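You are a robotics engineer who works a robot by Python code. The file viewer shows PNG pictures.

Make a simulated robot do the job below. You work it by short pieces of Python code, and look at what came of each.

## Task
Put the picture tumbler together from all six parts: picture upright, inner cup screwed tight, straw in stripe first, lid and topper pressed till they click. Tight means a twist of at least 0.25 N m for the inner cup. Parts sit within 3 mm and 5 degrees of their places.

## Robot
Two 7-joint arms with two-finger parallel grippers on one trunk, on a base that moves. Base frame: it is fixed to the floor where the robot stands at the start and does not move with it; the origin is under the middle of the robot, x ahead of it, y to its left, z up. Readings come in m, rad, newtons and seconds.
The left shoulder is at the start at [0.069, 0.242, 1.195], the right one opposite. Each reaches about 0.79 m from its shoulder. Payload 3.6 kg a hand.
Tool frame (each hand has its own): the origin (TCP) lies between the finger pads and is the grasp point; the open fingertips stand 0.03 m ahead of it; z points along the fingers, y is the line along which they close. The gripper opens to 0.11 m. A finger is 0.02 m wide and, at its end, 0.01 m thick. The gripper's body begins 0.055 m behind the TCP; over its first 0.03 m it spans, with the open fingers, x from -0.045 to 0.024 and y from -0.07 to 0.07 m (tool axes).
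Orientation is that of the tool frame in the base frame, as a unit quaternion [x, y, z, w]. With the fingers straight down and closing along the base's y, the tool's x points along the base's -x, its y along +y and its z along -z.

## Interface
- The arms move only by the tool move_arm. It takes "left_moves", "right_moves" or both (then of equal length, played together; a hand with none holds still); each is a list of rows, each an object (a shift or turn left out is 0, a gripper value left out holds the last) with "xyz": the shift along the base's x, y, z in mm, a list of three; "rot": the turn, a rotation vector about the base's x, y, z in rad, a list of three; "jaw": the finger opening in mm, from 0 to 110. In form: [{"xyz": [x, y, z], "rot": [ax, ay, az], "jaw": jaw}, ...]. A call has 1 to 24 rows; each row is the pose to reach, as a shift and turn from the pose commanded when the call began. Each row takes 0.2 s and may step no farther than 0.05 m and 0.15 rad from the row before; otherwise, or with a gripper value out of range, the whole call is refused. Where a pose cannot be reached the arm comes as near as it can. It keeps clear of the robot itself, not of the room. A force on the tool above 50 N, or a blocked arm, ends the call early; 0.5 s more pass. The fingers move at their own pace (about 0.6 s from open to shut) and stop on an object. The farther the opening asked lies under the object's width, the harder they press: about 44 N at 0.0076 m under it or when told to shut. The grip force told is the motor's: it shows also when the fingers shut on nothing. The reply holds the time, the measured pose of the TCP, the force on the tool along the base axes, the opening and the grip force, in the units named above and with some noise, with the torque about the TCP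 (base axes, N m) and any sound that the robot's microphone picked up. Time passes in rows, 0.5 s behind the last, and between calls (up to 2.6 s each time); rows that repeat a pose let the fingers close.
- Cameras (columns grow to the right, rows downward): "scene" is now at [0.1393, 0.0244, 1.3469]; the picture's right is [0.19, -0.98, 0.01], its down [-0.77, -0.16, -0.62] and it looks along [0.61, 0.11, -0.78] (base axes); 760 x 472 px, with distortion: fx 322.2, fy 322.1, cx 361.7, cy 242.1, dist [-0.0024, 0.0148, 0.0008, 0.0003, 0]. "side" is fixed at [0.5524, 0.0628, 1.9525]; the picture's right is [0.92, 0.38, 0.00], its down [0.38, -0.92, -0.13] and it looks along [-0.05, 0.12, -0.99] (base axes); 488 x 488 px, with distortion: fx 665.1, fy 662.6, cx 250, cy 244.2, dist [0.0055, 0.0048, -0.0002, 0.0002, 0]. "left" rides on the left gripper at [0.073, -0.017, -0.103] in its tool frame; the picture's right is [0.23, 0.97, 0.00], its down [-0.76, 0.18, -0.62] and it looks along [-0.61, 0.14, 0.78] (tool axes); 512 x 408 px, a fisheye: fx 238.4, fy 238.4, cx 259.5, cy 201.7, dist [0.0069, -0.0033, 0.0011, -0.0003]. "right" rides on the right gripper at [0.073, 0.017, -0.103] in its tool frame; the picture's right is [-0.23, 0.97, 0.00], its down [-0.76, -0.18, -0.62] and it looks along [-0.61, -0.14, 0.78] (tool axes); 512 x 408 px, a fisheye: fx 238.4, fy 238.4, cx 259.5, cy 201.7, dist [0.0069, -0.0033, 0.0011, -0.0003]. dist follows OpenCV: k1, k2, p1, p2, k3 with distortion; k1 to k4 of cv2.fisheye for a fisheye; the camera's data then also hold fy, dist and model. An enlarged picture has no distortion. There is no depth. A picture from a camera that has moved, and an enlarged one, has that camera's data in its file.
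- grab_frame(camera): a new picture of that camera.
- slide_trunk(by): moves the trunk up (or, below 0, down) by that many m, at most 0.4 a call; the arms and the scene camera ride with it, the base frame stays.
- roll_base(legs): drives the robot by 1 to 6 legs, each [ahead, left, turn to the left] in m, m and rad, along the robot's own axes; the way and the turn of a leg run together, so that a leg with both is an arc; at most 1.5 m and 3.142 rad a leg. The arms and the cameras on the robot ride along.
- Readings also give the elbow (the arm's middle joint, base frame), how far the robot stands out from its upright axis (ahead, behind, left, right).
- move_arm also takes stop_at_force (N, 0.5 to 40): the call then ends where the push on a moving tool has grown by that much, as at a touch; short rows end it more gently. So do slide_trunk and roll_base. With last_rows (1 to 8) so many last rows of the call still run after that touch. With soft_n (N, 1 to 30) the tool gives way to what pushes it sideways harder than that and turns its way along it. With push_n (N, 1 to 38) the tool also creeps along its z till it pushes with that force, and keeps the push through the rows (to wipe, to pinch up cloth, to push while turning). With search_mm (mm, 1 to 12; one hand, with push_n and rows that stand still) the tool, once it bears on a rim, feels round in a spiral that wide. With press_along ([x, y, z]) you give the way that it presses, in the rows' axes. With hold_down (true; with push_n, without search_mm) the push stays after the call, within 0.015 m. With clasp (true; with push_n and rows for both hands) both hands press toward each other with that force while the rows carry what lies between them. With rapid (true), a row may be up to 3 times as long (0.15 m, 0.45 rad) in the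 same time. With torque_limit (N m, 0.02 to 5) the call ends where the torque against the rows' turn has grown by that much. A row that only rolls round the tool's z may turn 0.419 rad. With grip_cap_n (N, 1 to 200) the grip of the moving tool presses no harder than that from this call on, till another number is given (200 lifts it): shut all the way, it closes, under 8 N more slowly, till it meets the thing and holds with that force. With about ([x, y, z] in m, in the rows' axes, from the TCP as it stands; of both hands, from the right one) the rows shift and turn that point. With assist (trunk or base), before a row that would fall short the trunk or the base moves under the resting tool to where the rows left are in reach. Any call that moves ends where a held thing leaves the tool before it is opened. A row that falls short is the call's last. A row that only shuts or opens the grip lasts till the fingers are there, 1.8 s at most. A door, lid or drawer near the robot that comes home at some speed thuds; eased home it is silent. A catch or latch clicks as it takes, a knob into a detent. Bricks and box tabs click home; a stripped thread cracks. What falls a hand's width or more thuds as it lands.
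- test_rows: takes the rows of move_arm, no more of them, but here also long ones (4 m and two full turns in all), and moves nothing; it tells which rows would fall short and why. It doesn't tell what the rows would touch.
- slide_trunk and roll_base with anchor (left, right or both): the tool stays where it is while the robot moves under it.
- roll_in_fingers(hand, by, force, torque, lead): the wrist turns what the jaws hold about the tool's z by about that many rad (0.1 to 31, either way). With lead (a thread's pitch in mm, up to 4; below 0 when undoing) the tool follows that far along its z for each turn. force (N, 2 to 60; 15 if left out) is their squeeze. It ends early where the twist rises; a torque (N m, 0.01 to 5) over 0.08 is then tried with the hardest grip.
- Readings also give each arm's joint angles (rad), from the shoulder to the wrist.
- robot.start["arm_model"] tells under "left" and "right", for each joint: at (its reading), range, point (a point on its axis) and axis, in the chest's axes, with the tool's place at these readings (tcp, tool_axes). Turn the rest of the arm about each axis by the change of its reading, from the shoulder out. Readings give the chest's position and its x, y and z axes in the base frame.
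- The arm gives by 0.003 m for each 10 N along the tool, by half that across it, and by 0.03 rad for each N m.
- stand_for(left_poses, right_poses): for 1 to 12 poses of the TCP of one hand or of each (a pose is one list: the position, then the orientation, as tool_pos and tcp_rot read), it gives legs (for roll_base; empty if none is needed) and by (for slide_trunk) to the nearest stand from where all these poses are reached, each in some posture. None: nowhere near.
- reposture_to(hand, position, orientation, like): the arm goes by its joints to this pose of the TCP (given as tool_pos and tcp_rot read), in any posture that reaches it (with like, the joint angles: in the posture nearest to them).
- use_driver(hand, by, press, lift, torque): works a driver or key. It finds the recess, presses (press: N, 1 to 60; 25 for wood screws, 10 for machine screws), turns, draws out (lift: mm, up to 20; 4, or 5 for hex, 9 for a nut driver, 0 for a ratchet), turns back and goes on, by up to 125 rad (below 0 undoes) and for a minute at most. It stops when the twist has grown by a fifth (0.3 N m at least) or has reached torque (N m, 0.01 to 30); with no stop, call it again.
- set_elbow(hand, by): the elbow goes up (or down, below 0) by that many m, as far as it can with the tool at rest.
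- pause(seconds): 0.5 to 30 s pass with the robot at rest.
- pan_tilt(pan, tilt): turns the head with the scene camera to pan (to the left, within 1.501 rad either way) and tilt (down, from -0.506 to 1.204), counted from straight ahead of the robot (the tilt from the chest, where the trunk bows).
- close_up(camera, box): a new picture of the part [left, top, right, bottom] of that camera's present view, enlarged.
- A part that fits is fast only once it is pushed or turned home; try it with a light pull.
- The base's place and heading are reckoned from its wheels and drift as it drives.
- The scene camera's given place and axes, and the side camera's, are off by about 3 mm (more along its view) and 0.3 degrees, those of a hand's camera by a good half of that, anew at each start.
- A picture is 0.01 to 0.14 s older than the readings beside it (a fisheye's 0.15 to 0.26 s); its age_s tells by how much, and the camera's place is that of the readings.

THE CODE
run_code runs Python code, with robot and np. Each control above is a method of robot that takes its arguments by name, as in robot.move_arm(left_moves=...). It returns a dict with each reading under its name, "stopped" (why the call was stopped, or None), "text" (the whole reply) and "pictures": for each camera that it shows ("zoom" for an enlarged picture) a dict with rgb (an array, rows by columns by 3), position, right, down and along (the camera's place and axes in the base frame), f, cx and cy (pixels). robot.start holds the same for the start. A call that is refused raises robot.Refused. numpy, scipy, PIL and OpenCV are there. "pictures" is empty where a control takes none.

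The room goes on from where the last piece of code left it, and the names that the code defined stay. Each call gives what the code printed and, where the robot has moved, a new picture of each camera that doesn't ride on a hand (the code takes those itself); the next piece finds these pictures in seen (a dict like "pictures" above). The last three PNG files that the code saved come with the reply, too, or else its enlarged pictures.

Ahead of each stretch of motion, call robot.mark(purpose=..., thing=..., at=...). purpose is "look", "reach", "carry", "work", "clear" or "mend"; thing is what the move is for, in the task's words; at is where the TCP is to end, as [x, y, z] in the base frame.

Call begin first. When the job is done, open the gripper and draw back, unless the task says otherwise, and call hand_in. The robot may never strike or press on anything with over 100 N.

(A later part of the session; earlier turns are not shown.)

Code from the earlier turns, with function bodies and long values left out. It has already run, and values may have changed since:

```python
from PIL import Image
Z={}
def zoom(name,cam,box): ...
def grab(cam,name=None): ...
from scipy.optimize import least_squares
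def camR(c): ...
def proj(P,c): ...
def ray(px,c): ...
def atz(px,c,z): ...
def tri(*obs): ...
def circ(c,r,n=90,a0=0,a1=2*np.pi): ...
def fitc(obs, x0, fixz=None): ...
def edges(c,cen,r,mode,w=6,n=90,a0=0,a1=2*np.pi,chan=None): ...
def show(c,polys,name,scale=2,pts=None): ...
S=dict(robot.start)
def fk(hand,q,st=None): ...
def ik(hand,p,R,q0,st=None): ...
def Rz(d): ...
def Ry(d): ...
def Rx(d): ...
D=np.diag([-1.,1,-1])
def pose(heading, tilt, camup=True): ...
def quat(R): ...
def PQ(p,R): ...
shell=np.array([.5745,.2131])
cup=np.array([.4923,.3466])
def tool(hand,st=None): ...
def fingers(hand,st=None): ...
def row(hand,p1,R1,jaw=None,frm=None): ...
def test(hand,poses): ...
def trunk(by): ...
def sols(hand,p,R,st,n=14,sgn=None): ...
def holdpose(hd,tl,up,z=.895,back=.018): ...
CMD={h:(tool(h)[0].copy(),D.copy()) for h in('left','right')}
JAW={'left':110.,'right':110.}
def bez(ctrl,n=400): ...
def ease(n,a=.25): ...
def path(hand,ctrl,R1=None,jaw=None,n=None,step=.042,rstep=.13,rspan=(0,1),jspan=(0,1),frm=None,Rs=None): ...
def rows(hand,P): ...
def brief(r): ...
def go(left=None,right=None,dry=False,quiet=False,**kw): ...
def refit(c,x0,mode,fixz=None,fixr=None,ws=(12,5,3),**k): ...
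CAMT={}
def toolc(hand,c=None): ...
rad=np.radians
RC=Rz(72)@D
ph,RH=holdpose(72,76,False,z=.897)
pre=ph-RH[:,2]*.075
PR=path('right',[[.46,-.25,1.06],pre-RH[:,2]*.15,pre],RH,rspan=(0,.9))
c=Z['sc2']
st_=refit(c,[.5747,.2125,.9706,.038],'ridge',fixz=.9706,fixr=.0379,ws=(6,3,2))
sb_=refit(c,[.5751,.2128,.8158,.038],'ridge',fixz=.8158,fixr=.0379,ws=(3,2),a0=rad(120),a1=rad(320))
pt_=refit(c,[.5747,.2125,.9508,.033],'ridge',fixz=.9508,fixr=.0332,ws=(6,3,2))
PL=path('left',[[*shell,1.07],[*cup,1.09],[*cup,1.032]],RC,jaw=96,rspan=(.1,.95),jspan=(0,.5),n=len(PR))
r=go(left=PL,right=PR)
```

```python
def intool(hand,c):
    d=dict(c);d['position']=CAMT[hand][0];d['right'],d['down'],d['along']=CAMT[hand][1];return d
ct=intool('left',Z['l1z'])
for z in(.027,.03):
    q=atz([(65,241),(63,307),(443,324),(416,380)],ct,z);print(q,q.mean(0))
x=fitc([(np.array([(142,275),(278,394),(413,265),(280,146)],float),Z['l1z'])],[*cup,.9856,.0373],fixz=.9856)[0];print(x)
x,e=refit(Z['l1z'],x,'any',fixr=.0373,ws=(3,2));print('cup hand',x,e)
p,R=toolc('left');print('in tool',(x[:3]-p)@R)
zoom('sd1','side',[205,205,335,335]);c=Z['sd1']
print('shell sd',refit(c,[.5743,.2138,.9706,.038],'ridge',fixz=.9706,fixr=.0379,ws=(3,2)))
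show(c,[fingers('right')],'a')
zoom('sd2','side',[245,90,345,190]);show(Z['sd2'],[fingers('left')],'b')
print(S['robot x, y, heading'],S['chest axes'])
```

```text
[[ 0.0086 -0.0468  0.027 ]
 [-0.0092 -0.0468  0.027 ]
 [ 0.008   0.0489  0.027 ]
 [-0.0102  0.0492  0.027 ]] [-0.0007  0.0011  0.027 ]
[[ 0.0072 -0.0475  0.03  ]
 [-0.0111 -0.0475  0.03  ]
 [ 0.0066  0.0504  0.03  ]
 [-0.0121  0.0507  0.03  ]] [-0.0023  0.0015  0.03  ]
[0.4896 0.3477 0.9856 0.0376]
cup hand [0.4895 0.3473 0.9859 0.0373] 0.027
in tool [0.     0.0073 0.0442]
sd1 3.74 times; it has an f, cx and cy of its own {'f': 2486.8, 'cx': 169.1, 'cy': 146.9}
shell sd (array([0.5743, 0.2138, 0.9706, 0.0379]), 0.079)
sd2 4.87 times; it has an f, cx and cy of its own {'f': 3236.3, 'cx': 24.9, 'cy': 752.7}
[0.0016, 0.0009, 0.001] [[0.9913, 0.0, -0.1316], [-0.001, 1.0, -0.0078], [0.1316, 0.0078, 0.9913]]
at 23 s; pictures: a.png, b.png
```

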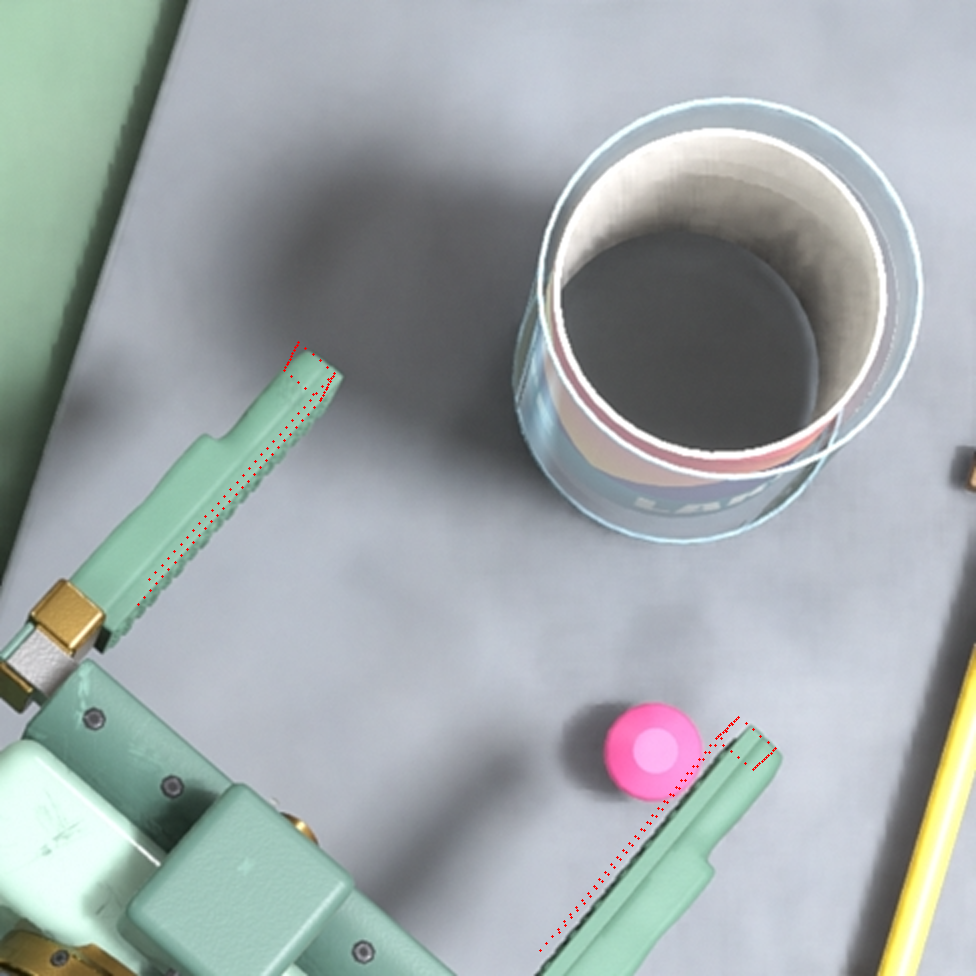

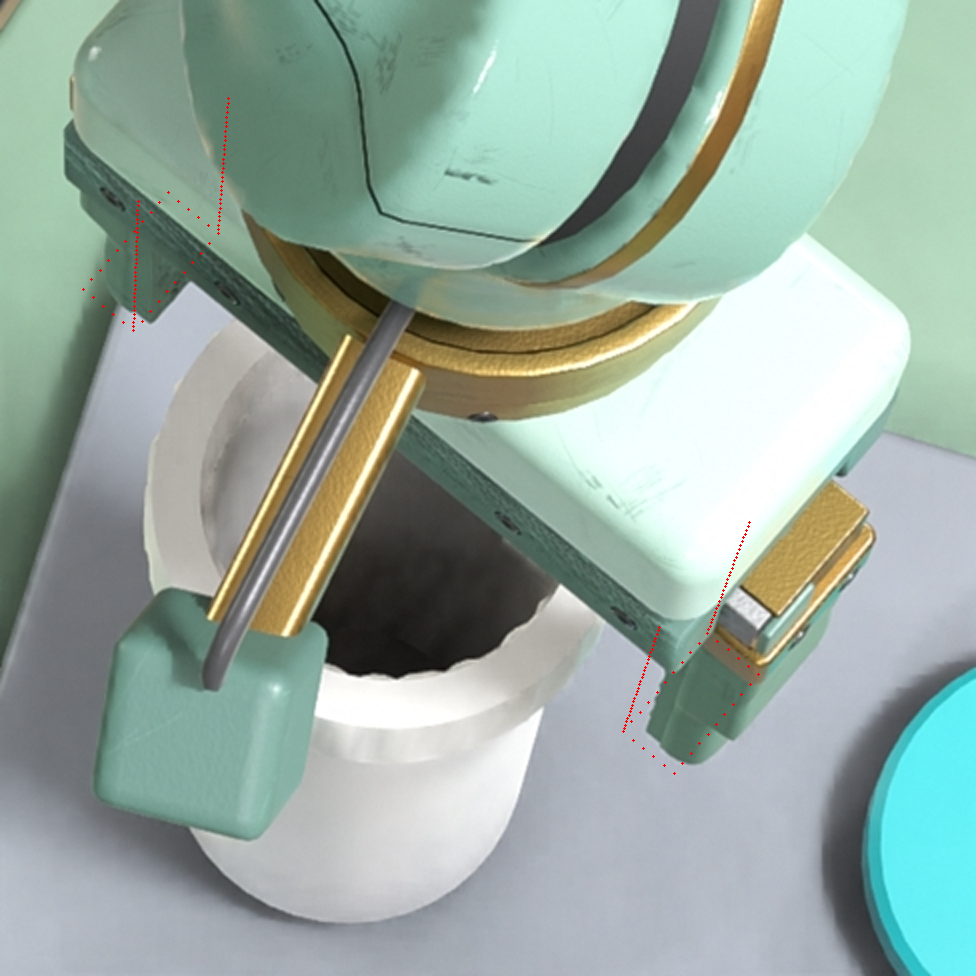

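```python
pl=CMD['left'][0]+[-.0060,.0004,-.029];pr=CMD['right'][0]+[.0186,.0717,-.018]
PL=path('left',[pl+[0,0,.02],pl],n=6);PR=path('right',[pr],jaw=100,n=6,jspan=(.7,1))
if go(left=PL,right=PR,dry=True):
    r=go(left=PL,right=PR)
    print(CMD['left'][0],toolc('left')[0],CMD['right'][0],toolc('right')[0])
    zoom('l1z','left',[170,70,350,230]);zoom('sd1','side',[230,205,335,310]);zoom('sc1','scene',[160,130,420,290])
    x,e=refit(Z['l1z'],[.4895,.3473,.9859,.0373],'any',fixr=.0373,ws=(8,3,2));print('cup hand',x,e)
    p,R=toolc('left');print('in tool',(x[:3]-p)@R)
```

```text
6 rows: every row is in reach
t 24.5 stopped: None
   left_tool_pos: [0.4888, 0.347, 1.0015]
   left_tcp_rot: [-0.589, 0.808, 0.001, 0.001]
   left_ft_force: [0.5, 0.0, -0.2]
   left_moment: [0.0, 0.01, 0.01]
   left_grip_width: 0.0967
   left_grip_force: 0.0
   left_joint angles: [2.063, 0.981, -2.075, 1.714, 2.217, -1.616, 2.407]
   right_tool_pos: [0.5649, 0.1981, 0.9011]
   right_tcp_rot: [-0.464, 0.636, 0.363, 0.499]
   right_ft_force: [1.5, -0.1, 0.2]
   right_moment: [-0.02, 0.03, 0.0]
   right_grip_width: 0.1002
   right_grip_force: 0.0
   right_joint angles: [0.852, -0.23, -0.684, 0.822, -1.806, 0.73, 1.632]
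   left joints allow a turn about the tool's z of: [5.585, -0.698]
   right joints allow a turn about the tool's z of: [1.396, -4.712]
   chest position: [0.0417, 0.0095, 1.1998]
[0.4863 0.347  1.003 ] [0.4906 0.346  1.0019] [0.5652 0.199  0.9015] [0.5656 0.1982 0.9008]
l1z 2.42 times; it has an f, cx and cy of its own {'f': 575.8, 'cx': 254.3, 'cy': 407.4}
sd1 4.63 times; it has an f, cx and cy of its own {'f': 3078.7, 'cx': 93.6, 'cy': 182.0}
sc1 2.92 times; it has an f, cx and cy of its own {'f': 942.3, 'cx': 589.4, 'cy': 330.3}
cup hand [0.4909 0.3484 0.9866 0.0373] 0.032
in tool [-0.0024  0.0005  0.0153]
at 24 s; pictures: scene, side, 157_zoom.png, 158_zoom.png, 159_zoom.png
```

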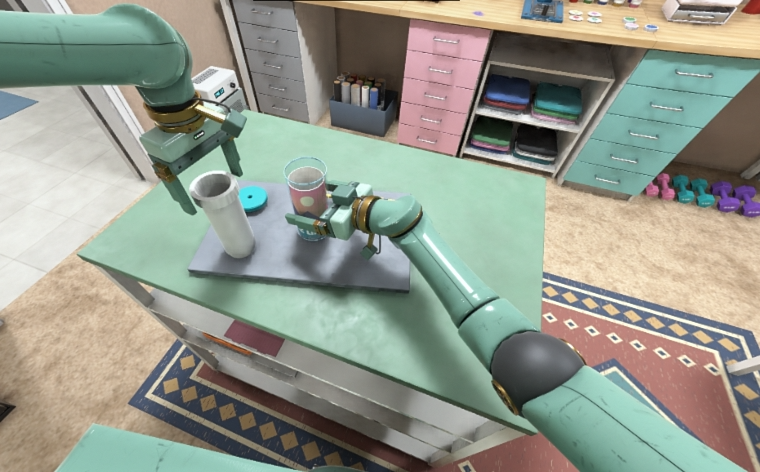

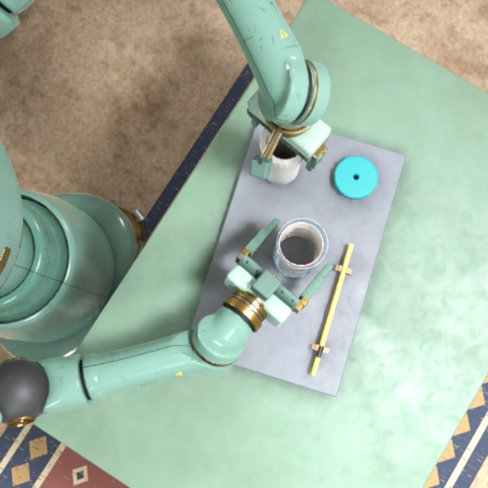

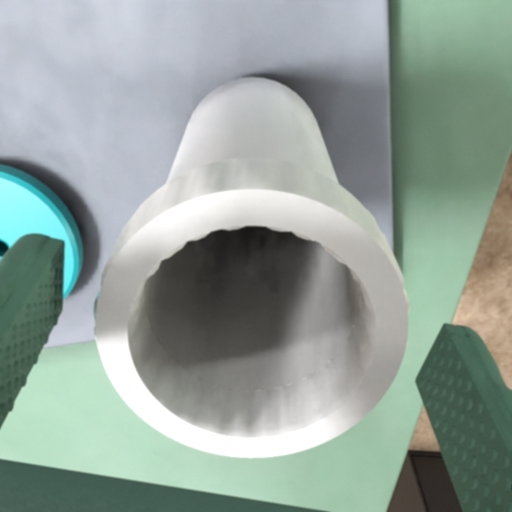

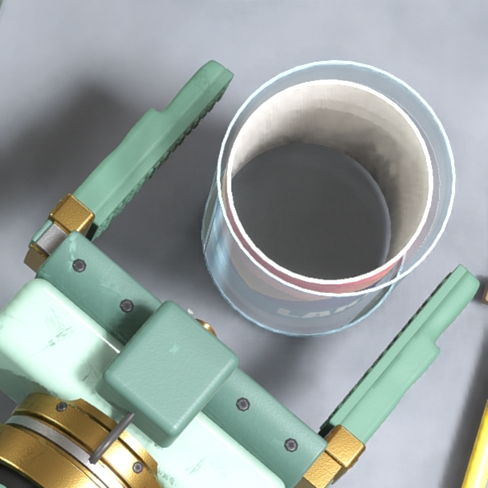

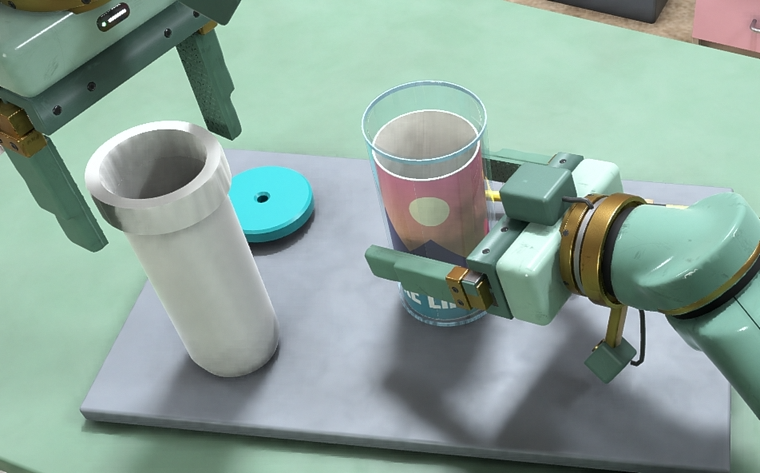

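```python
q=atz([(233,76),(460,264)],Z['sd1'],.902);m=q.mean(0);off=(np.array([.5745,.2138,.902])-m)@RH[:,1];print(q,np.linalg.norm(q[0]-q[1]),'shell left of centre by',off)
pr=CMD['right'][0]+RH[:,1]*np.clip(off,-.003,.003)
pl=CMD['left'][0]+RC@[-.0005,-.0005,0]
r=go(left=[(pl,RC,0)]*5,right=[(pr,RH,0)]*5,grip_cap_n=30)
print(toolc('left')[0],toolc('right')[0])
zoom('l1z','left',[170,70,350,230]);zoom('sd1','side',[260,207,341,288])
x,e=refit(Z['l1z'],[.4909,.3484,.9866,.0373],'any',fixr=.0373,ws=(8,3,2));p,R=toolc('left');print('in tool',(x[:3]-p)@R,e)
print('shell sd',refit(Z['sd1'],[.5743,.2138,.9706,.038],'ridge',fixz=.9706,fixr=.0379,ws=(6,3,2)))
```

```text
[[0.5298 0.2436 0.902 ]
 [0.6264 0.2129 0.902 ]] 0.10134129601864877 shell left of centre by -0.001057910300569124
t 26.1 stopped: None
   left_tool_pos: [0.4894, 0.3459, 1.0019]
   left_tcp_rot: [-0.589, 0.808, -0.001, 0.001]
   left_ft_force: [-0.1, 0.6, -0.1]
   left_mean force: [0.05, -0.05, -0.31]
   left_moment: [-0.03, -0.01, -0.01]
   left_grip_width: 0.0749
   left_grip_force: 27.8
   left_joint angles: [2.061, 0.983, -2.072, 1.712, 2.215, -1.613, 2.402]
   right_tool_pos: [0.5672, 0.1965, 0.8991]
   right_tcp_rot: [-0.464, 0.637, 0.363, 0.498]
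   right_ft_force: [0.7, -0.1, 0.5]
   right_mean force: [0.14, 0.3, 0.23]
   right_moment: [0.01, -0.01, 0.0]
   right_grip_width: 0.0761
   right_grip_force: 26.6
   right_joint angles: [0.859, -0.23, -0.684, 0.813, -1.806, 0.733, 1.632]
   left joints allow a turn about the tool's z of: [5.585, -0.698]
   right joints allow a turn about the tool's z of: [1.396, -4.712]
   chest position: [0.0417, 0.0095, 1.1998]
[0.4909 0.3451 1.0018] [0.5672 0.1987 0.9001]
l1z 2.42 times; it has an f, cx and cy of its own {'f': 575.8, 'cx': 254.3, 'cy': 407.4}
sd1 6.00 times; it has an f, cx and cy of its own {'f': 3991.0, 'cx': -59.3, 'cy': 224.0}
in tool [-0.0008  0.0012  0.0147] 0.06
shell sd (array([0.5747, 0.2138, 0.9706, 0.0379]), 0.051)
at 26 s; pictures: scene, side, 165_zoom.png, 166_zoom.png
```

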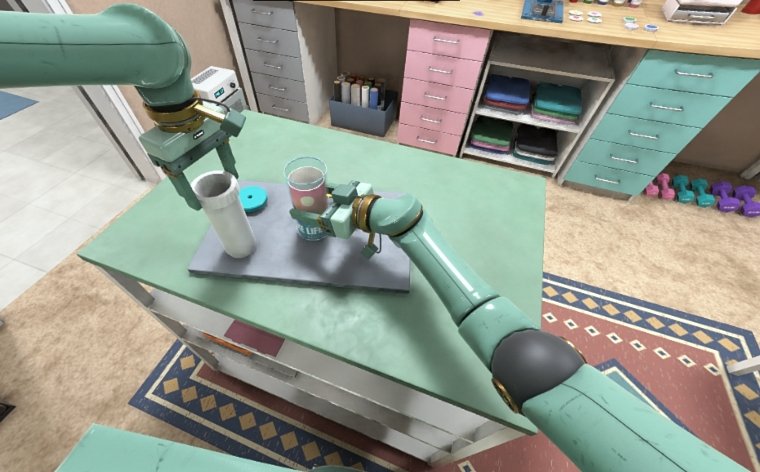

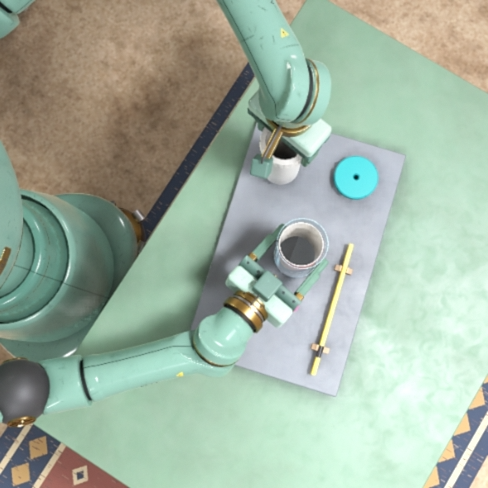

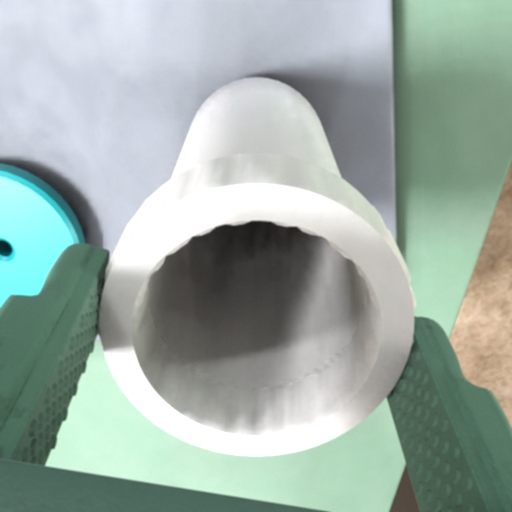

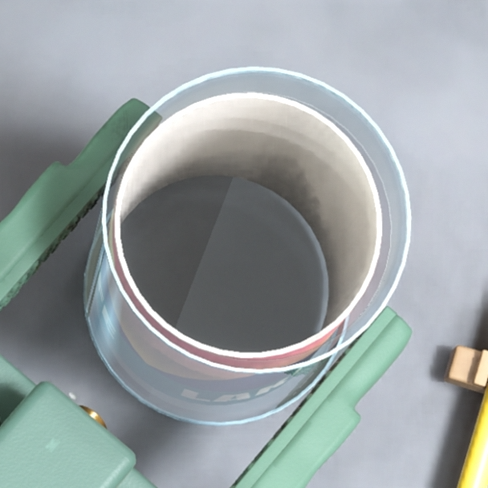

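```python
p0=CMD['left'][0].copy();zc0=toolc('left')[0][2];p1=p0+[.0828,-.1327,.171]
P=path('left',[p0+[0,0,.15],p0+[.01,-.015,.22],p1+[0,0,.03],p1],step=.035)
print([(round(np.linalg.norm(a[0][:2]-p1[:2])-.07,3),round(a[0][2]-p0[2]-.1586,3)) for a in P])
if go(left=P,dry=True):
    robot.mark(purpose='carry',thing='inner cup',at=[*shell,1.012])
    r=go(left=P)
    print(CMD['left'][0],toolc('left'))
    zoom('sc2','scene',[245,135,370,213]);zoom('l2z','left',[215,55,305,145]);zoom('sd2','side',[260,207,341,288])
```

```text
[(np.float64(0.086), np.float64(-0.15)), (np.float64(0.086), np.float64(-0.131)), (np.float64(0.085), np.float64(-0.102)), (np.float64(0.081), np.float64(-0.069)), (np.float64(0.074), np.float64(-0.037)), (np.float64(0.061), np.float64(-0.008)), (np.float64(0.039), np.float64(0.017)), (np.float64(0.01), np.float64(0.031)), (np.float64(-0.022), np.float64(0.035)), (np.float64(-0.051), np.float64(0.029)), (np.float64(-0.067), np.float64(0.02)), (np.float64(-0.07), np.float64(0.012))]
12 rows: every row is in reach
t 28.9 stopped: None
   left_tool_pos: [0.5735, 0.2145, 1.1712]
   left_tcp_rot: [-0.589, 0.808, -0.001, 0.001]
   left_ft_force: [1.3, -0.3, -0.6]
   left_moment: [0.03, -0.01, -0.02]
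   left_grip_width: 0.0749
   left_grip_force: 27.7
   left_joint angles: [2.251, 0.419, -2.033, 1.126, 2.74, -1.96, 2.498]
   right_tool_pos: [0.5671, 0.1966, 0.899]
   right_tcp_rot: [-0.463, 0.637, 0.363, 0.497]
   right_ft_force: [0.2, -0.1, 0.2]
   right_moment: [0.03, 0.06, 0.01]
   right_grip_width: 0.0761
   right_grip_force: 26.0
   right_joint angles: [0.859, -0.229, -0.688, 0.822, -1.812, 0.733, 1.646]
   left joints allow a turn about the tool's z of: [6.109, -0.524]
   chest position: [0.0407, 0.0083, 1.1991]
[0.5697 0.2146 1.174 ] (array([0.575 , 0.213 , 1.1716]), array([[-0.3062, -0.9519,  0.006 ],
       [-0.952 ,  0.3062, -0.0035],
       [ 0.0015, -0.0068, -1.    ]]))
sc2 6.05 times; it has an f, cx and cy of its own {'f': 1948.8, 'cx': 707.9, 'cy': 648.6}
l2z 4.54 times; it has an f, cx and cy of its own {'f': 1083.0, 'cx': 252.9, 'cy': 774.5}
sd2 6.00 times; it has an f, cx and cy of its own {'f': 3991.0, 'cx': -59.3, 'cy': 224.0}
at 29 s; pictures: scene, side, 173_zoom.png, 174_zoom.png, 175_zoom.png
```

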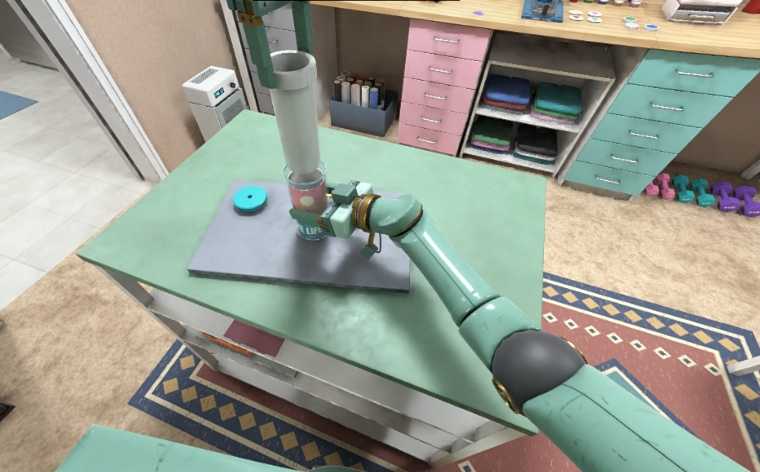

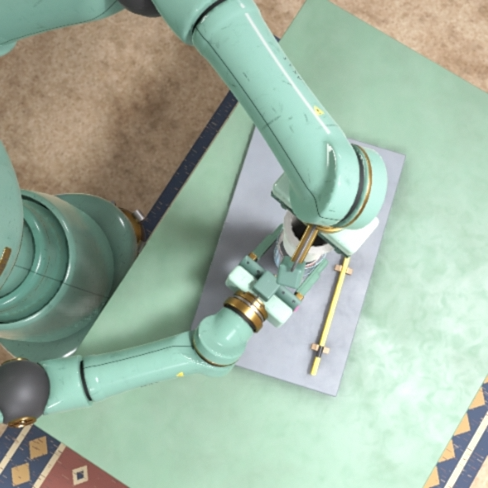

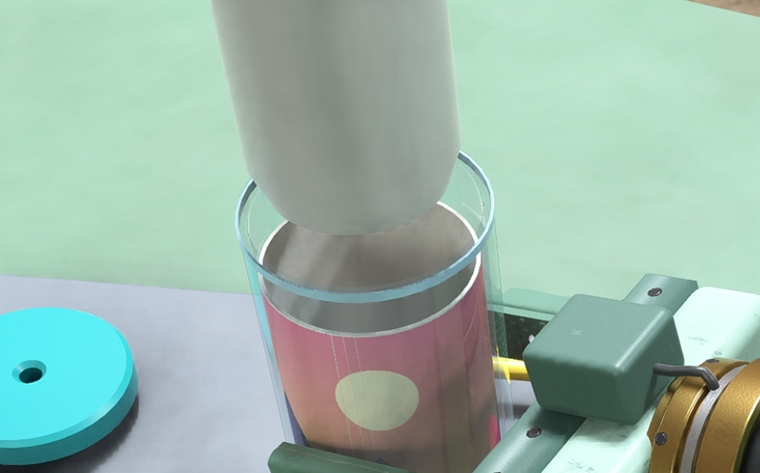

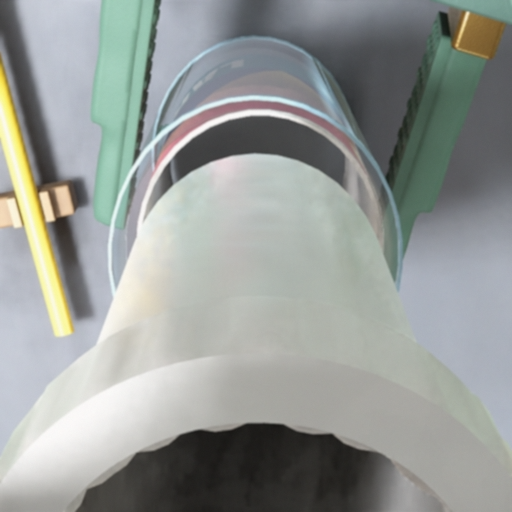

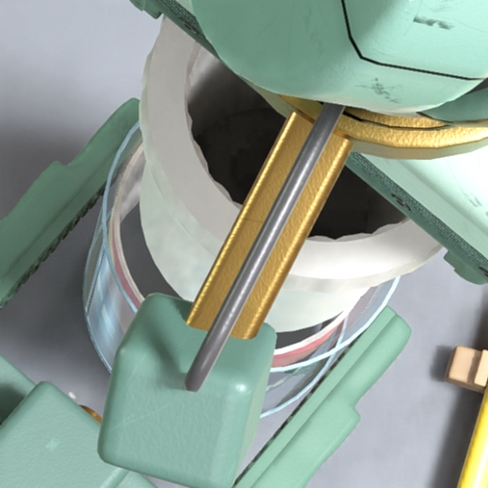

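```python
def lateral(c,pl,pr,ref):
    d=ray([pl,pr],c)[:,:2];d/=np.linalg.norm(d,axis=1)[:,None];m=d.sum(0);m/=np.linalg.norm(m);n=np.array([-m[1],m[0]])
    v=np.array(ref[:2])-c['position'][:2]
    return 'offset',round(-(v@n)*1000,2),'along',n,'r',round((v@m)*abs(d[0]@n)*1000,2)
s1=refit(Z['sc2'],[.5747,.2125,.9706,.038],'ridge',fixz=.9706,fixr=.0379,ws=(3,2),a0=rad(110),a1=rad(310));print(s1)
s2=refit(Z['sc2'],[.5747,.2135,.9508,.033],'ridge',fixz=.9508,fixr=.0332,ws=(5,3,2),a0=rad(110),a1=rad(310));print(s2)
print('sc shell',lateral(Z['sc2'],(235,220),(496,208),s1[0]))
print('sc cup',lateral(Z['sc2'],(242,150),(461,125),s1[0]),lateral(Z['sc2'],(211,2),(447,2),s1[0]))
h1=refit(Z['l2z'],[.573,.213,.974,.038],'ridge',fixz=.974,fixr=.0379,ws=(10,3,2),a0=rad(160),a1=rad(340));print(h1)
h1=fitc([(np.array([(110,245),(255,98),(401,252),(150,145),(355,137)],float),Z['l2z'])],h1[0],fixz=.974);print(h1)
print('hand cup',fitc([(np.array([(258,153),(172,186),(347,191),(210,162),(305,162),(147,217),(370,222)],float),Z['l2z'])],h1[0],fixz=.994))
print('sd cup',fitc([(np.array([(140,205),(156,270),(187,305),(290,331),(335,313)],float),Z['sd2'])],h1[0],fixz=.99))
print('sd top',fitc([(np.array([(189,110),(340,237),(215,185),(400,222),(270,227)],float),Z['sd2'])],h1[0],fixz=1.152))
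```

```text
(array([0.5734, 0.2125, 0.9706, 0.0379]), 0.515)
(array([0.5739, 0.2138, 0.9508, 0.0332]), 0.174)
sc shell ('offset', np.float64(-0.99), 'along', array([-0.3941,  0.9191]), 'r', np.float64(38.21))
sc cup ('offset', np.float64(-0.25), 'along', array([-0.3955,  0.9184]), 'r', np.float64(31.23)) ('offset', np.float64(-0.33), 'along', array([-0.3954,  0.9185]), 'r', np.float64(30.99))
(array([0.5748, 0.2127, 0.974 , 0.0379]), 0.102)
(array([0.5747, 0.2121, 0.974 , 0.0375]), np.float64(0.1833631156558475))
hand cup (array([0.5745, 0.215 , 0.994 , 0.0318]), np.float64(0.037219932450846635))
sd cup (array([0.5753, 0.214 , 0.99  , 0.0305]), np.float64(0.06536918095653664))
sd top (array([0.575 , 0.2137, 1.152 , 0.0283]), np.float64(0.2986570636557319))
at 29 s; pictures: none, as the robot has not moved
```

```python
p0=CMD['left'][0].copy()
P=[(p0+[-.0002,-.0003,-d/1000],RC,None) for d in [8,16,24,30,36,44,60,80,100,120,140,148,151,153,155,157,159,161,163,165,167]]
r=go(left=P,stop_at_force=4)
print(toolc('left'))
zoom('sc2','scene',[230,130,400,245]);zoom('r2z','right',[190,130,350,250])
```

```text
t 36.7 stopped: stopped in row 19 (left hand): the force on the tool changed by as much as was asked; the commanded pose now lies on the row's line, as far along as the tool got
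   left_tool_pos: [0.5728, 0.2132, 1.0149]
   left_tcp_rot: [-0.589, 0.808, -0.003, 0.002]
   left_ft_force: [1.9, 0.2, -0.6]
   left_moment: [-0.06, -0.07, 0.01]
   left_grip_width: 0.0749
   left_grip_force: 27.7
   left_joint angles: [1.993, 0.499, -2.037, 1.316, 2.367, -1.588, 2.449]
   right_tool_pos: [0.5673, 0.1965, 0.8992]
   right_tcp_rot: [-0.465, 0.636, 0.364, 0.498]
   right_ft_force: [-1.5, -0.6, 1.9]
   right_moment: [-0.03, -0.01, 0.02]
   right_grip_width: 0.0761
   right_grip_force: 26.2
   right_joint angles: [0.86, -0.229, -0.686, 0.819, -1.808, 0.733, 1.639]
   left joints allow a turn about the tool's z of: [6.109, -0.873]
   chest position: [0.0405, 0.0081, 1.199]
   stopped in row 19 (left hand): the force on the tool changed by as much as was asked; the commanded pose now lies on the row's line, as far along as the tool got
(array([0.5732, 0.2122, 1.0167]), array([[-0.3047, -0.9524,  0.0073],
       [-0.9525,  0.3046, -0.0044],
       [ 0.002 , -0.0083, -1.    ]]))
sc2 4.10 times; it has an f, cx and cy of its own {'f': 1322.2, 'cx': 571.5, 'cy': 460.4}
r2z 2.98 times; it has an f, cx and cy of its own {'f': 709.8, 'cx': 219.7, 'cy': 294.9}
at 37 s; pictures: scene, side, 179_zoom.png, 180_zoom.png
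```

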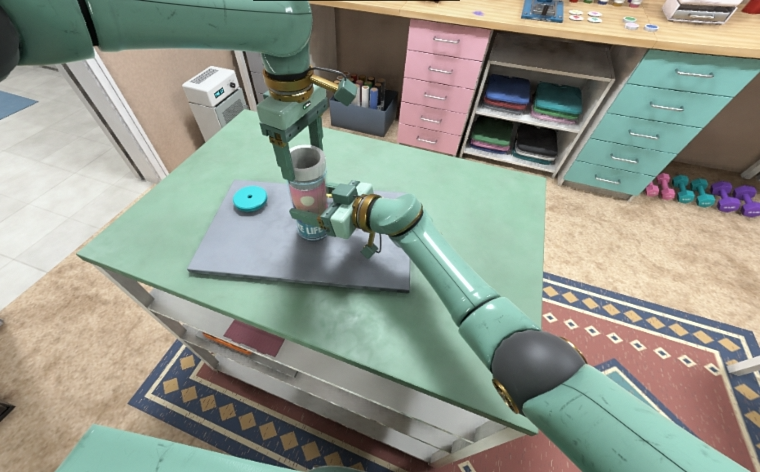

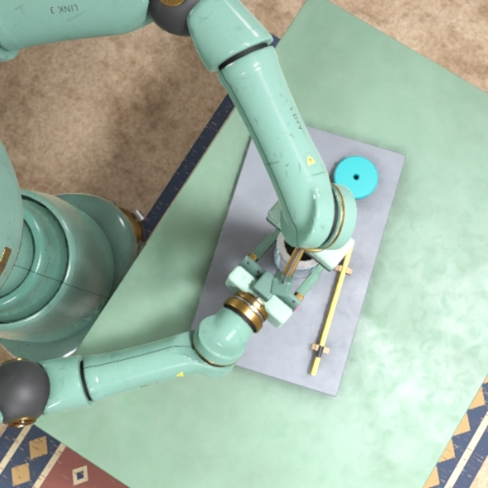

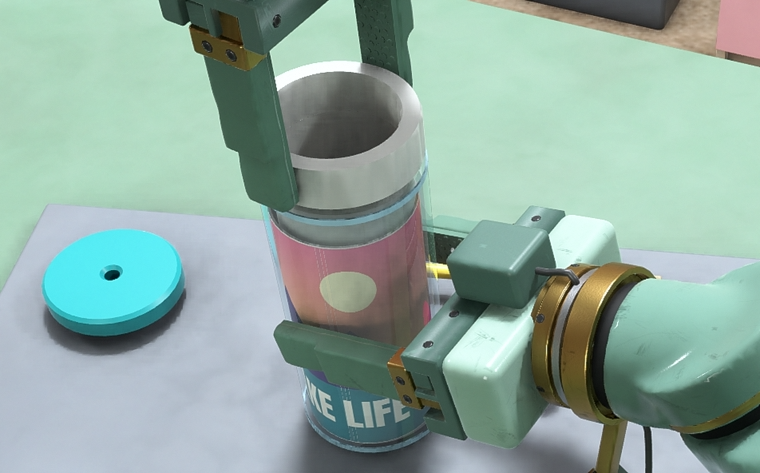

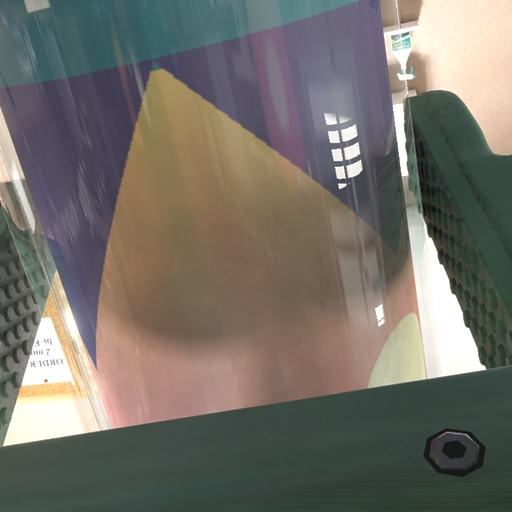

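```python
def turn(total,step,dxy=(0,0),**kw):
    n=int(np.ceil(total/step));a=np.arange(1,n+1)/n
    r=robot.move_arm(left_moves=[{'rot':[0,0,-total*u],'xyz':[dxy[0]*u,dxy[1]*u,0]} for u in a],**kw)
    S.update({k:v for k,v in r.items() if k!='pictures'});CMD['left']=tool('left');brief(r)
    p,R=toolc('left');print('toolc',p,'yaw',np.degrees(np.arctan2(-R[1,0],-R[0,0])),'z axis',R[:,2]);return r
zoom('sc3','scene',[245,130,370,208]);print('cup top',refit(Z['sc3'],[.5747,.2125,.995,.0293],'any',fixz=.995,fixr=.0293,ws=(5,3,2)))
robot.mark(purpose='work',thing='inner cup',at=[*shell,1.009])
r=turn(3.1,.2,push_n=6,torque_limit=.3,grip_cap_n=20)
zoom('sc2','scene',[245,130,370,208]);zoom('l2z','left',[170,70,350,230])
```

```text
sc3 6.05 times; it has an f, cx and cy of its own {'f': 1948.8, 'cx': 707.9, 'cy': 678.7}
cup top (array([0.5761, 0.2119, 0.995 , 0.0293]), 0.294)
t 40.4 stopped: None
   left_tool_pos: [0.5706, 0.212, 1.0125]
   left_tcp_rot: [0.797, 0.603, -0.003, 0.003]
   left_ft_force: [-0.1, -2.8, 3.5]
   left_moment: [-0.02, 0.14, 0.04]
   left_grip_width: 0.075
   left_grip_force: 22.2
   left_joint angles: [1.635, 0.546, -1.424, 1.309, 2.171, -2.046, -0.405]
   right_tool_pos: [0.5673, 0.1979, 0.9011]
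   right_tcp_rot: [-0.466, 0.639, 0.359, 0.496]
   right_ft_force: [-0.4, 4.0, 1.2]
   right_moment: [-0.3, 0.05, -0.01]
   right_grip_width: 0.0761
   right_grip_force: 25.5
   right_joint angles: [0.866, -0.23, -0.693, 0.815, -1.822, 0.73, 1.656]
   left joints allow a turn about the tool's z of: [2.967, -3.84]
   chest position: [0.0423, 0.0094, 1.1993]
toolc [0.5712 0.2148 1.0141] yaw -105.82260612716 z axis [-0.0012 -0.0027 -1.    ]
sc2 6.05 times; it has an f, cx and cy of its own {'f': 1948.8, 'cx': 707.9, 'cy': 678.7}
l2z 2.42 times; it has an f, cx and cy of its own {'f': 575.8, 'cx': 254.3, 'cy': 407.4}
at 40 s; pictures: scene, side, 182_zoom.png, 185_zoom.png, 186_zoom.png
```

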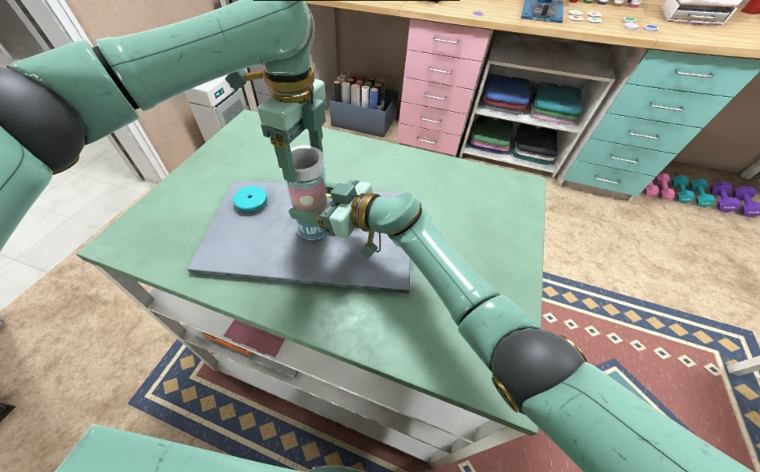

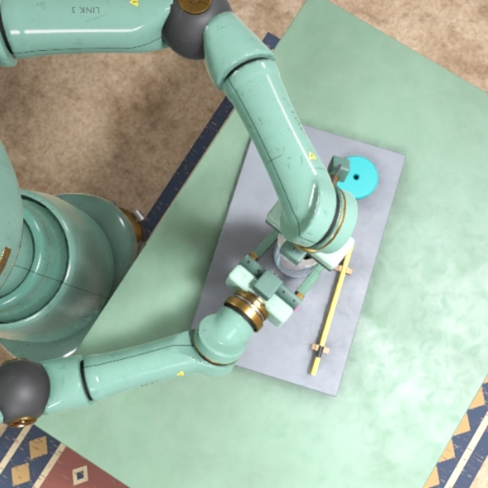

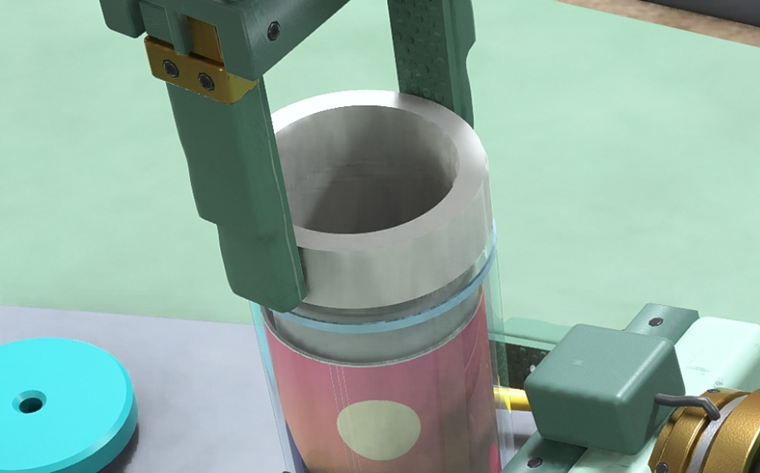

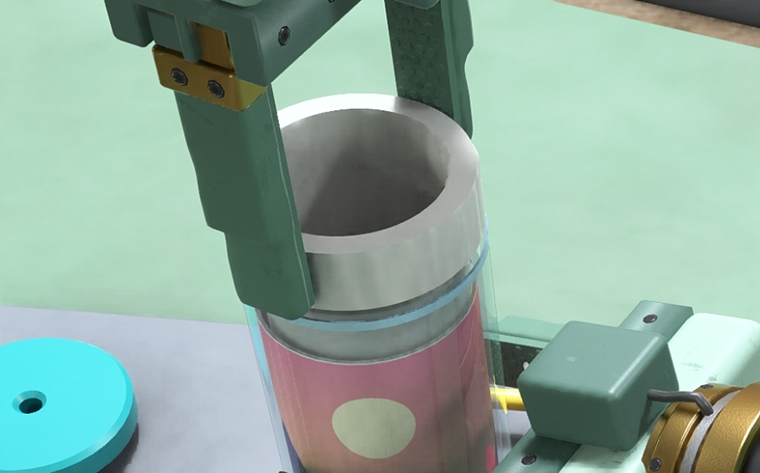

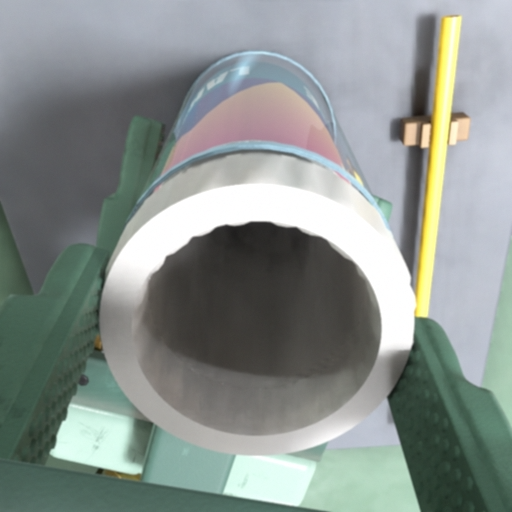

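```python
r=turn(2.6,.13,dxy=(.3,-.7),push_n=5,torque_limit=.3)
zoom('sc2','scene',[245,130,370,208])
```

```text
t 44.9 stopped: None
   left_tool_pos: [0.5716, 0.2139, 1.0109]
   left_tcp_rot: [0.796, -0.605, 0.002, -0.003]
   left_ft_force: [0.2, 1.7, 4.0]
   left_moment: [0.05, 0.0, 0.07]
   left_grip_width: 0.075
   left_grip_force: 22.5
   left_joint angles: [1.375, 0.459, -0.965, 1.318, 2.101, -2.473, -2.789]
   right_tool_pos: [0.5684, 0.198, 0.9]
   right_tcp_rot: [-0.462, 0.637, 0.363, 0.499]
   right_ft_force: [1.2, -0.8, -0.9]
   right_moment: [0.11, 0.07, -0.06]
   right_grip_width: 0.0761
   right_grip_force: 25.3
   right_joint angles: [0.859, -0.23, -0.684, 0.819, -1.808, 0.731, 1.639]
   left joints allow a turn about the tool's z of: [0.349, -6.283]
   chest position: [0.0428, 0.0096, 1.1992]
toolc [0.5748 0.2137 1.0138] yaw 105.52974921655526 z axis [ 0.0069  0.0011 -1.    ]
sc2 6.05 times; it has an f, cx and cy of its own {'f': 1948.8, 'cx': 707.9, 'cy': 678.7}
at 45 s; pictures: scene, side, 190_zoom.png
```

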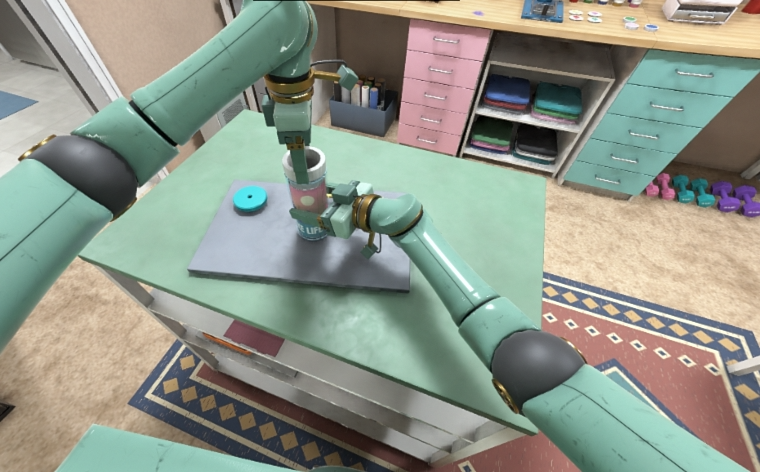

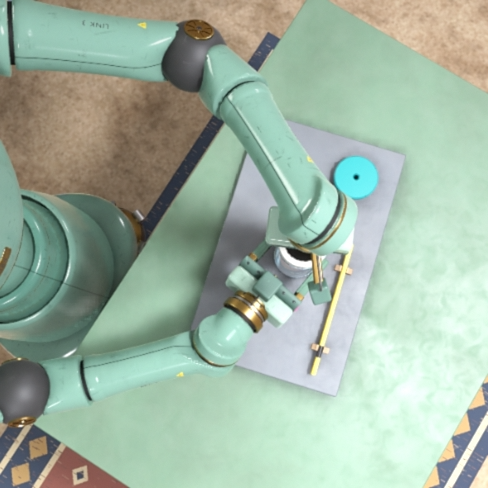

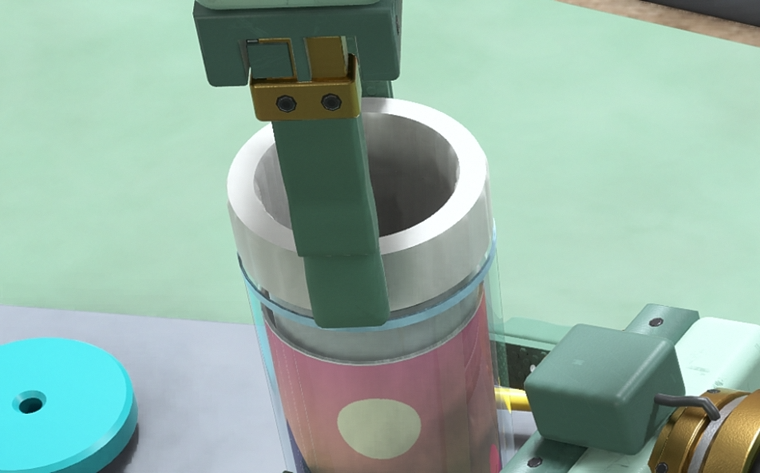

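```python
for nm in('sc3','sc2'):
    c=Z[nm];s=refit(c,[.5747,.2125,.9706,.0385],'down',fixz=.9696,fixr=.0385,ws=(5,2),a0=rad(225),a1=rad(275),chan=[-1,0,1])[0]
    e=edges(c,[.575,.2125,.993],.0375,'down',w=10,a0=rad(-60),a1=rad(10),chan=[1,-1.0,0]) if nm=='sc2' else edges(c,[.575,.2125,.995],.0375,'down',w=10,a0=rad(15),a1=rad(60),chan=[1,-1.0,0])
    zz=least_squares(lambda z:(np.linalg.norm(atz(e,c,z[0])[:,:2]-[.575,.2125],axis=1)-.0375)*1000,[.993],loss='cauchy',f_scale=.2).x;print(nm,s,zz)
n=15;a=np.arange(1,n+1)/n
rw=[{'jaw':94,'xyz':[0,0,1.5]}]*2+[{'rot':[0,0,5.8*u],'xyz':[0,0,1.5],'jaw':94} for u in a]
print(robot.test_rows(left_moves=rw)['text'])
r=robot.move_arm(left_moves=rw);S.update({k:v for k,v in r.items() if k!='pictures'});brief(r);JAW['left']=94
zoom('l1z','left',[170,70,350,230]);p,R=toolc('left')
x,e=refit(Z['l1z'],[*(p+R@[-.001,.0012,.015]),.0373],'any',fixr=.0373,ws=(10,3,2));print(p,'in tool',(x[:3]-p)@R,e)
zoom('sc4','scene',[245,130,370,208])
```

```text
sc3 [0.5736 0.2111 0.9696 0.0385] [0.9959]
sc2 [0.5732 0.2114 0.9696 0.0385] [0.9937]
every row is in reach
t 48.7 stopped: None
   left_tool_pos: [0.5721, 0.2136, 1.0109]
   left_tcp_rot: [-0.629, 0.777, -0.002, 0.001]
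   left_ft_force: [-0.2, 0.4, 0.2]
   left_moment: [-0.03, 0.02, 0.02]
   left_grip_width: 0.0944
   left_grip_force: 0.1
   left_joint angles: [1.977, 0.503, -2.018, 1.312, 2.36, -1.6, 2.557]
   right_tool_pos: [0.5685, 0.1982, 0.9]
   right_tcp_rot: [-0.463, 0.638, 0.363, 0.498]
   right_ft_force: [0.1, -0.9, 0.2]
   right_moment: [-0.02, 0.05, 0.02]
   right_grip_width: 0.0761
   right_grip_force: 26.0
   right_joint angles: [0.86, -0.229, -0.686, 0.819, -1.812, 0.733, 1.642]
   left joints allow a turn about the tool's z of: [6.109, -0.698]
   chest position: [0.0428, 0.0089, 1.1978]
l1z 2.42 times; it has an f, cx and cy of its own {'f': 575.8, 'cx': 254.3, 'cy': 407.4}
[0.5723 0.2111 1.0128] in tool [-0.0023  0.0013  0.0151] 0.052
sc4 6.05 times; it has an f, cx and cy of its own {'f': 1948.8, 'cx': 707.9, 'cy': 678.7}
at 49 s; pictures: scene, side, 194_zoom.png, 196_zoom.png
```

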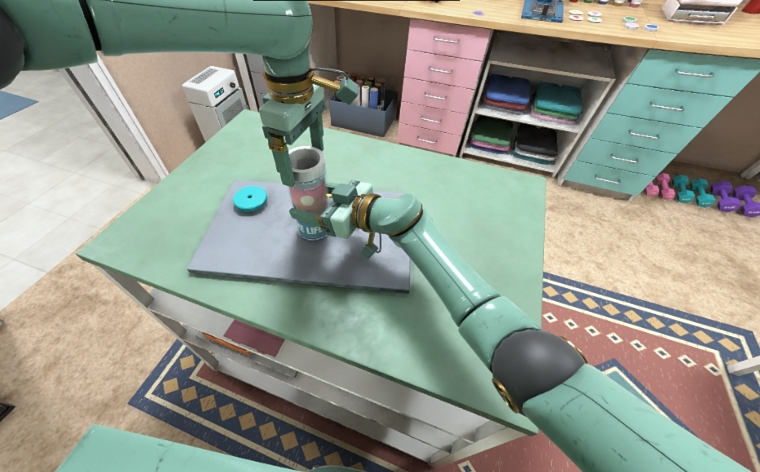

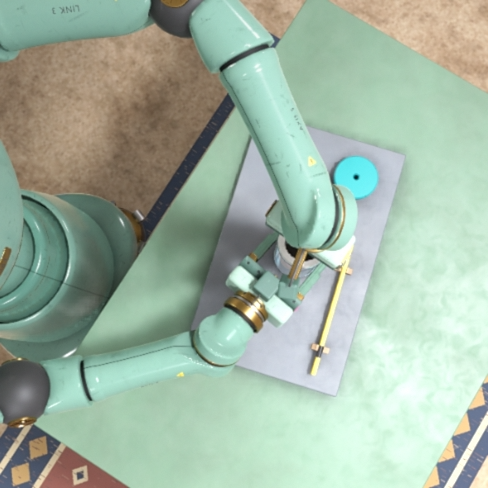

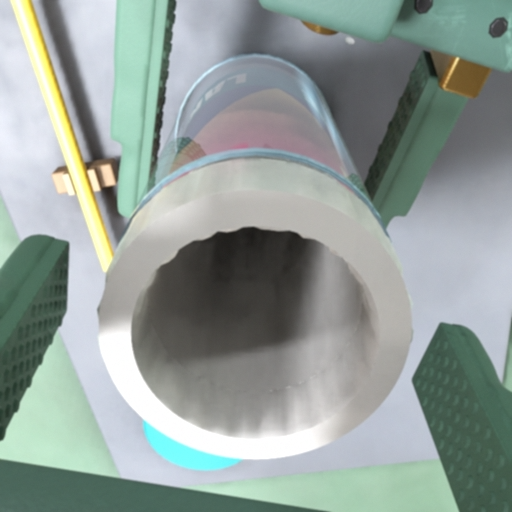

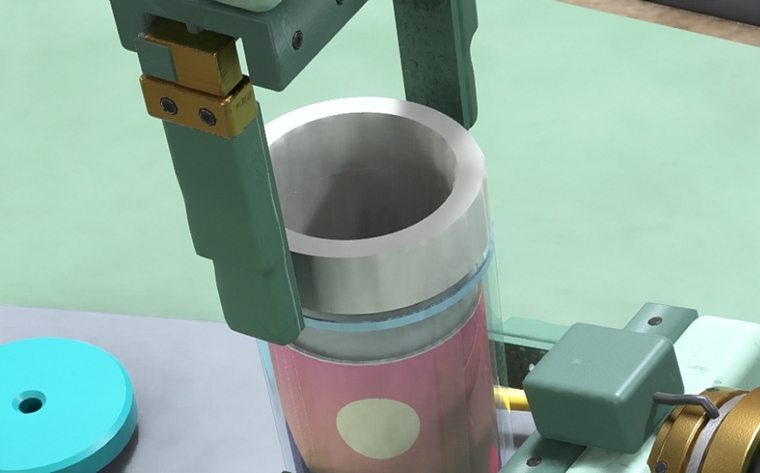

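```python
r=robot.move_arm(left_moves=[{'jaw':0}],grip_cap_n=14);print(r['left_grip_width'],r['left_grip_force'],r['left_ft_force'],r['left_moment']);JAW['left']=0
if r['left_grip_force']>8:
    r=turn(2.64,.11,push_n=4,torque_limit=.17)
    if not r['stopped'] and r['left_moment'][2]<.13:
        r=turn(2.64,.11,push_n=4,torque_limit=.17)
zoom('sc4','scene',[245,130,370,208])
```

```text
0.0752 12.6 [-1.1, 0.5, 0.9] [-0.06, -0.04, -0.02]
t 55.6 stopped: None
   left_tool_pos: [0.5725, 0.2133, 1.0114]
   left_tcp_rot: [0.597, 0.802, -0.004, 0.002]
   left_ft_force: [-0.3, -2.2, 4.1]
   left_moment: [-0.03, 0.03, 0.05]
   left_grip_width: 0.0755
   left_grip_force: 12.4
   left_joint angles: [1.674, 0.548, -1.497, 1.304, 2.183, -1.979, 0.124]
   right_tool_pos: [0.5672, 0.1991, 0.8998]
   right_tcp_rot: [-0.465, 0.637, 0.362, 0.496]
   right_ft_force: [0.3, 1.9, 0.7]
   right_moment: [-0.12, 0.13, -0.03]
   right_grip_width: 0.0761
   right_grip_force: 26.3
   right_joint angles: [0.864, -0.23, -0.689, 0.815, -1.817, 0.731, 1.649]
   left joints allow a turn about the tool's z of: [3.491, -3.316]
   chest position: [0.0423, 0.0098, 1.198]
toolc [0.5725 0.2144 1.0122] yaw -73.30086504507585 z axis [-0.0022 -0.0058 -1.    ]
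t 57.9 stopped: stopped in row 9 (left hand): the torque grew by the amount asked; the commanded pose is now the measured one
   left_tool_pos: [0.5724, 0.2131, 1.0109]
   left_tcp_rot: [0.87, 0.493, -0.002, 0.0]
   left_ft_force: [0.1, -0.3, -0.8]
   left_moment: [-0.06, 0.01, -0.19]
   left_grip_width: 0.0754
   left_grip_force: 11.6
   left_joint angles: [1.59, 0.536, -1.353, 1.302, 2.152, -2.103, -0.644]
   right_tool_pos: [0.5677, 0.1991, 0.8997]
   right_tcp_rot: [-0.464, 0.638, 0.364, 0.496]
   right_ft_force: [0.4, -0.4, -0.3]
   right_moment: [0.03, 0.03, 0.22]
   right_grip_width: 0.0761
   right_grip_force: 25.8
   right_joint angles: [0.864, -0.23, -0.686, 0.812, -1.81, 0.735, 1.644]
   left joints allow a turn about the tool's z of: [2.793, -4.189]
   chest position: [0.0427, 0.0098, 1.1979]
   stopped in row 9 (left hand): the torque grew by the amount asked; the commanded pose is now the measured one
toolc [0.5731 0.2149 1.0119] yaw -120.8863176521174 z axis [-0.0039 -0.0006 -1.    ]
sc4 6.05 times; it has an f, cx and cy of its own {'f': 1948.8, 'cx': 707.9, 'cy': 678.7}
at 58 s; pictures: scene, side, 203_zoom.png
```

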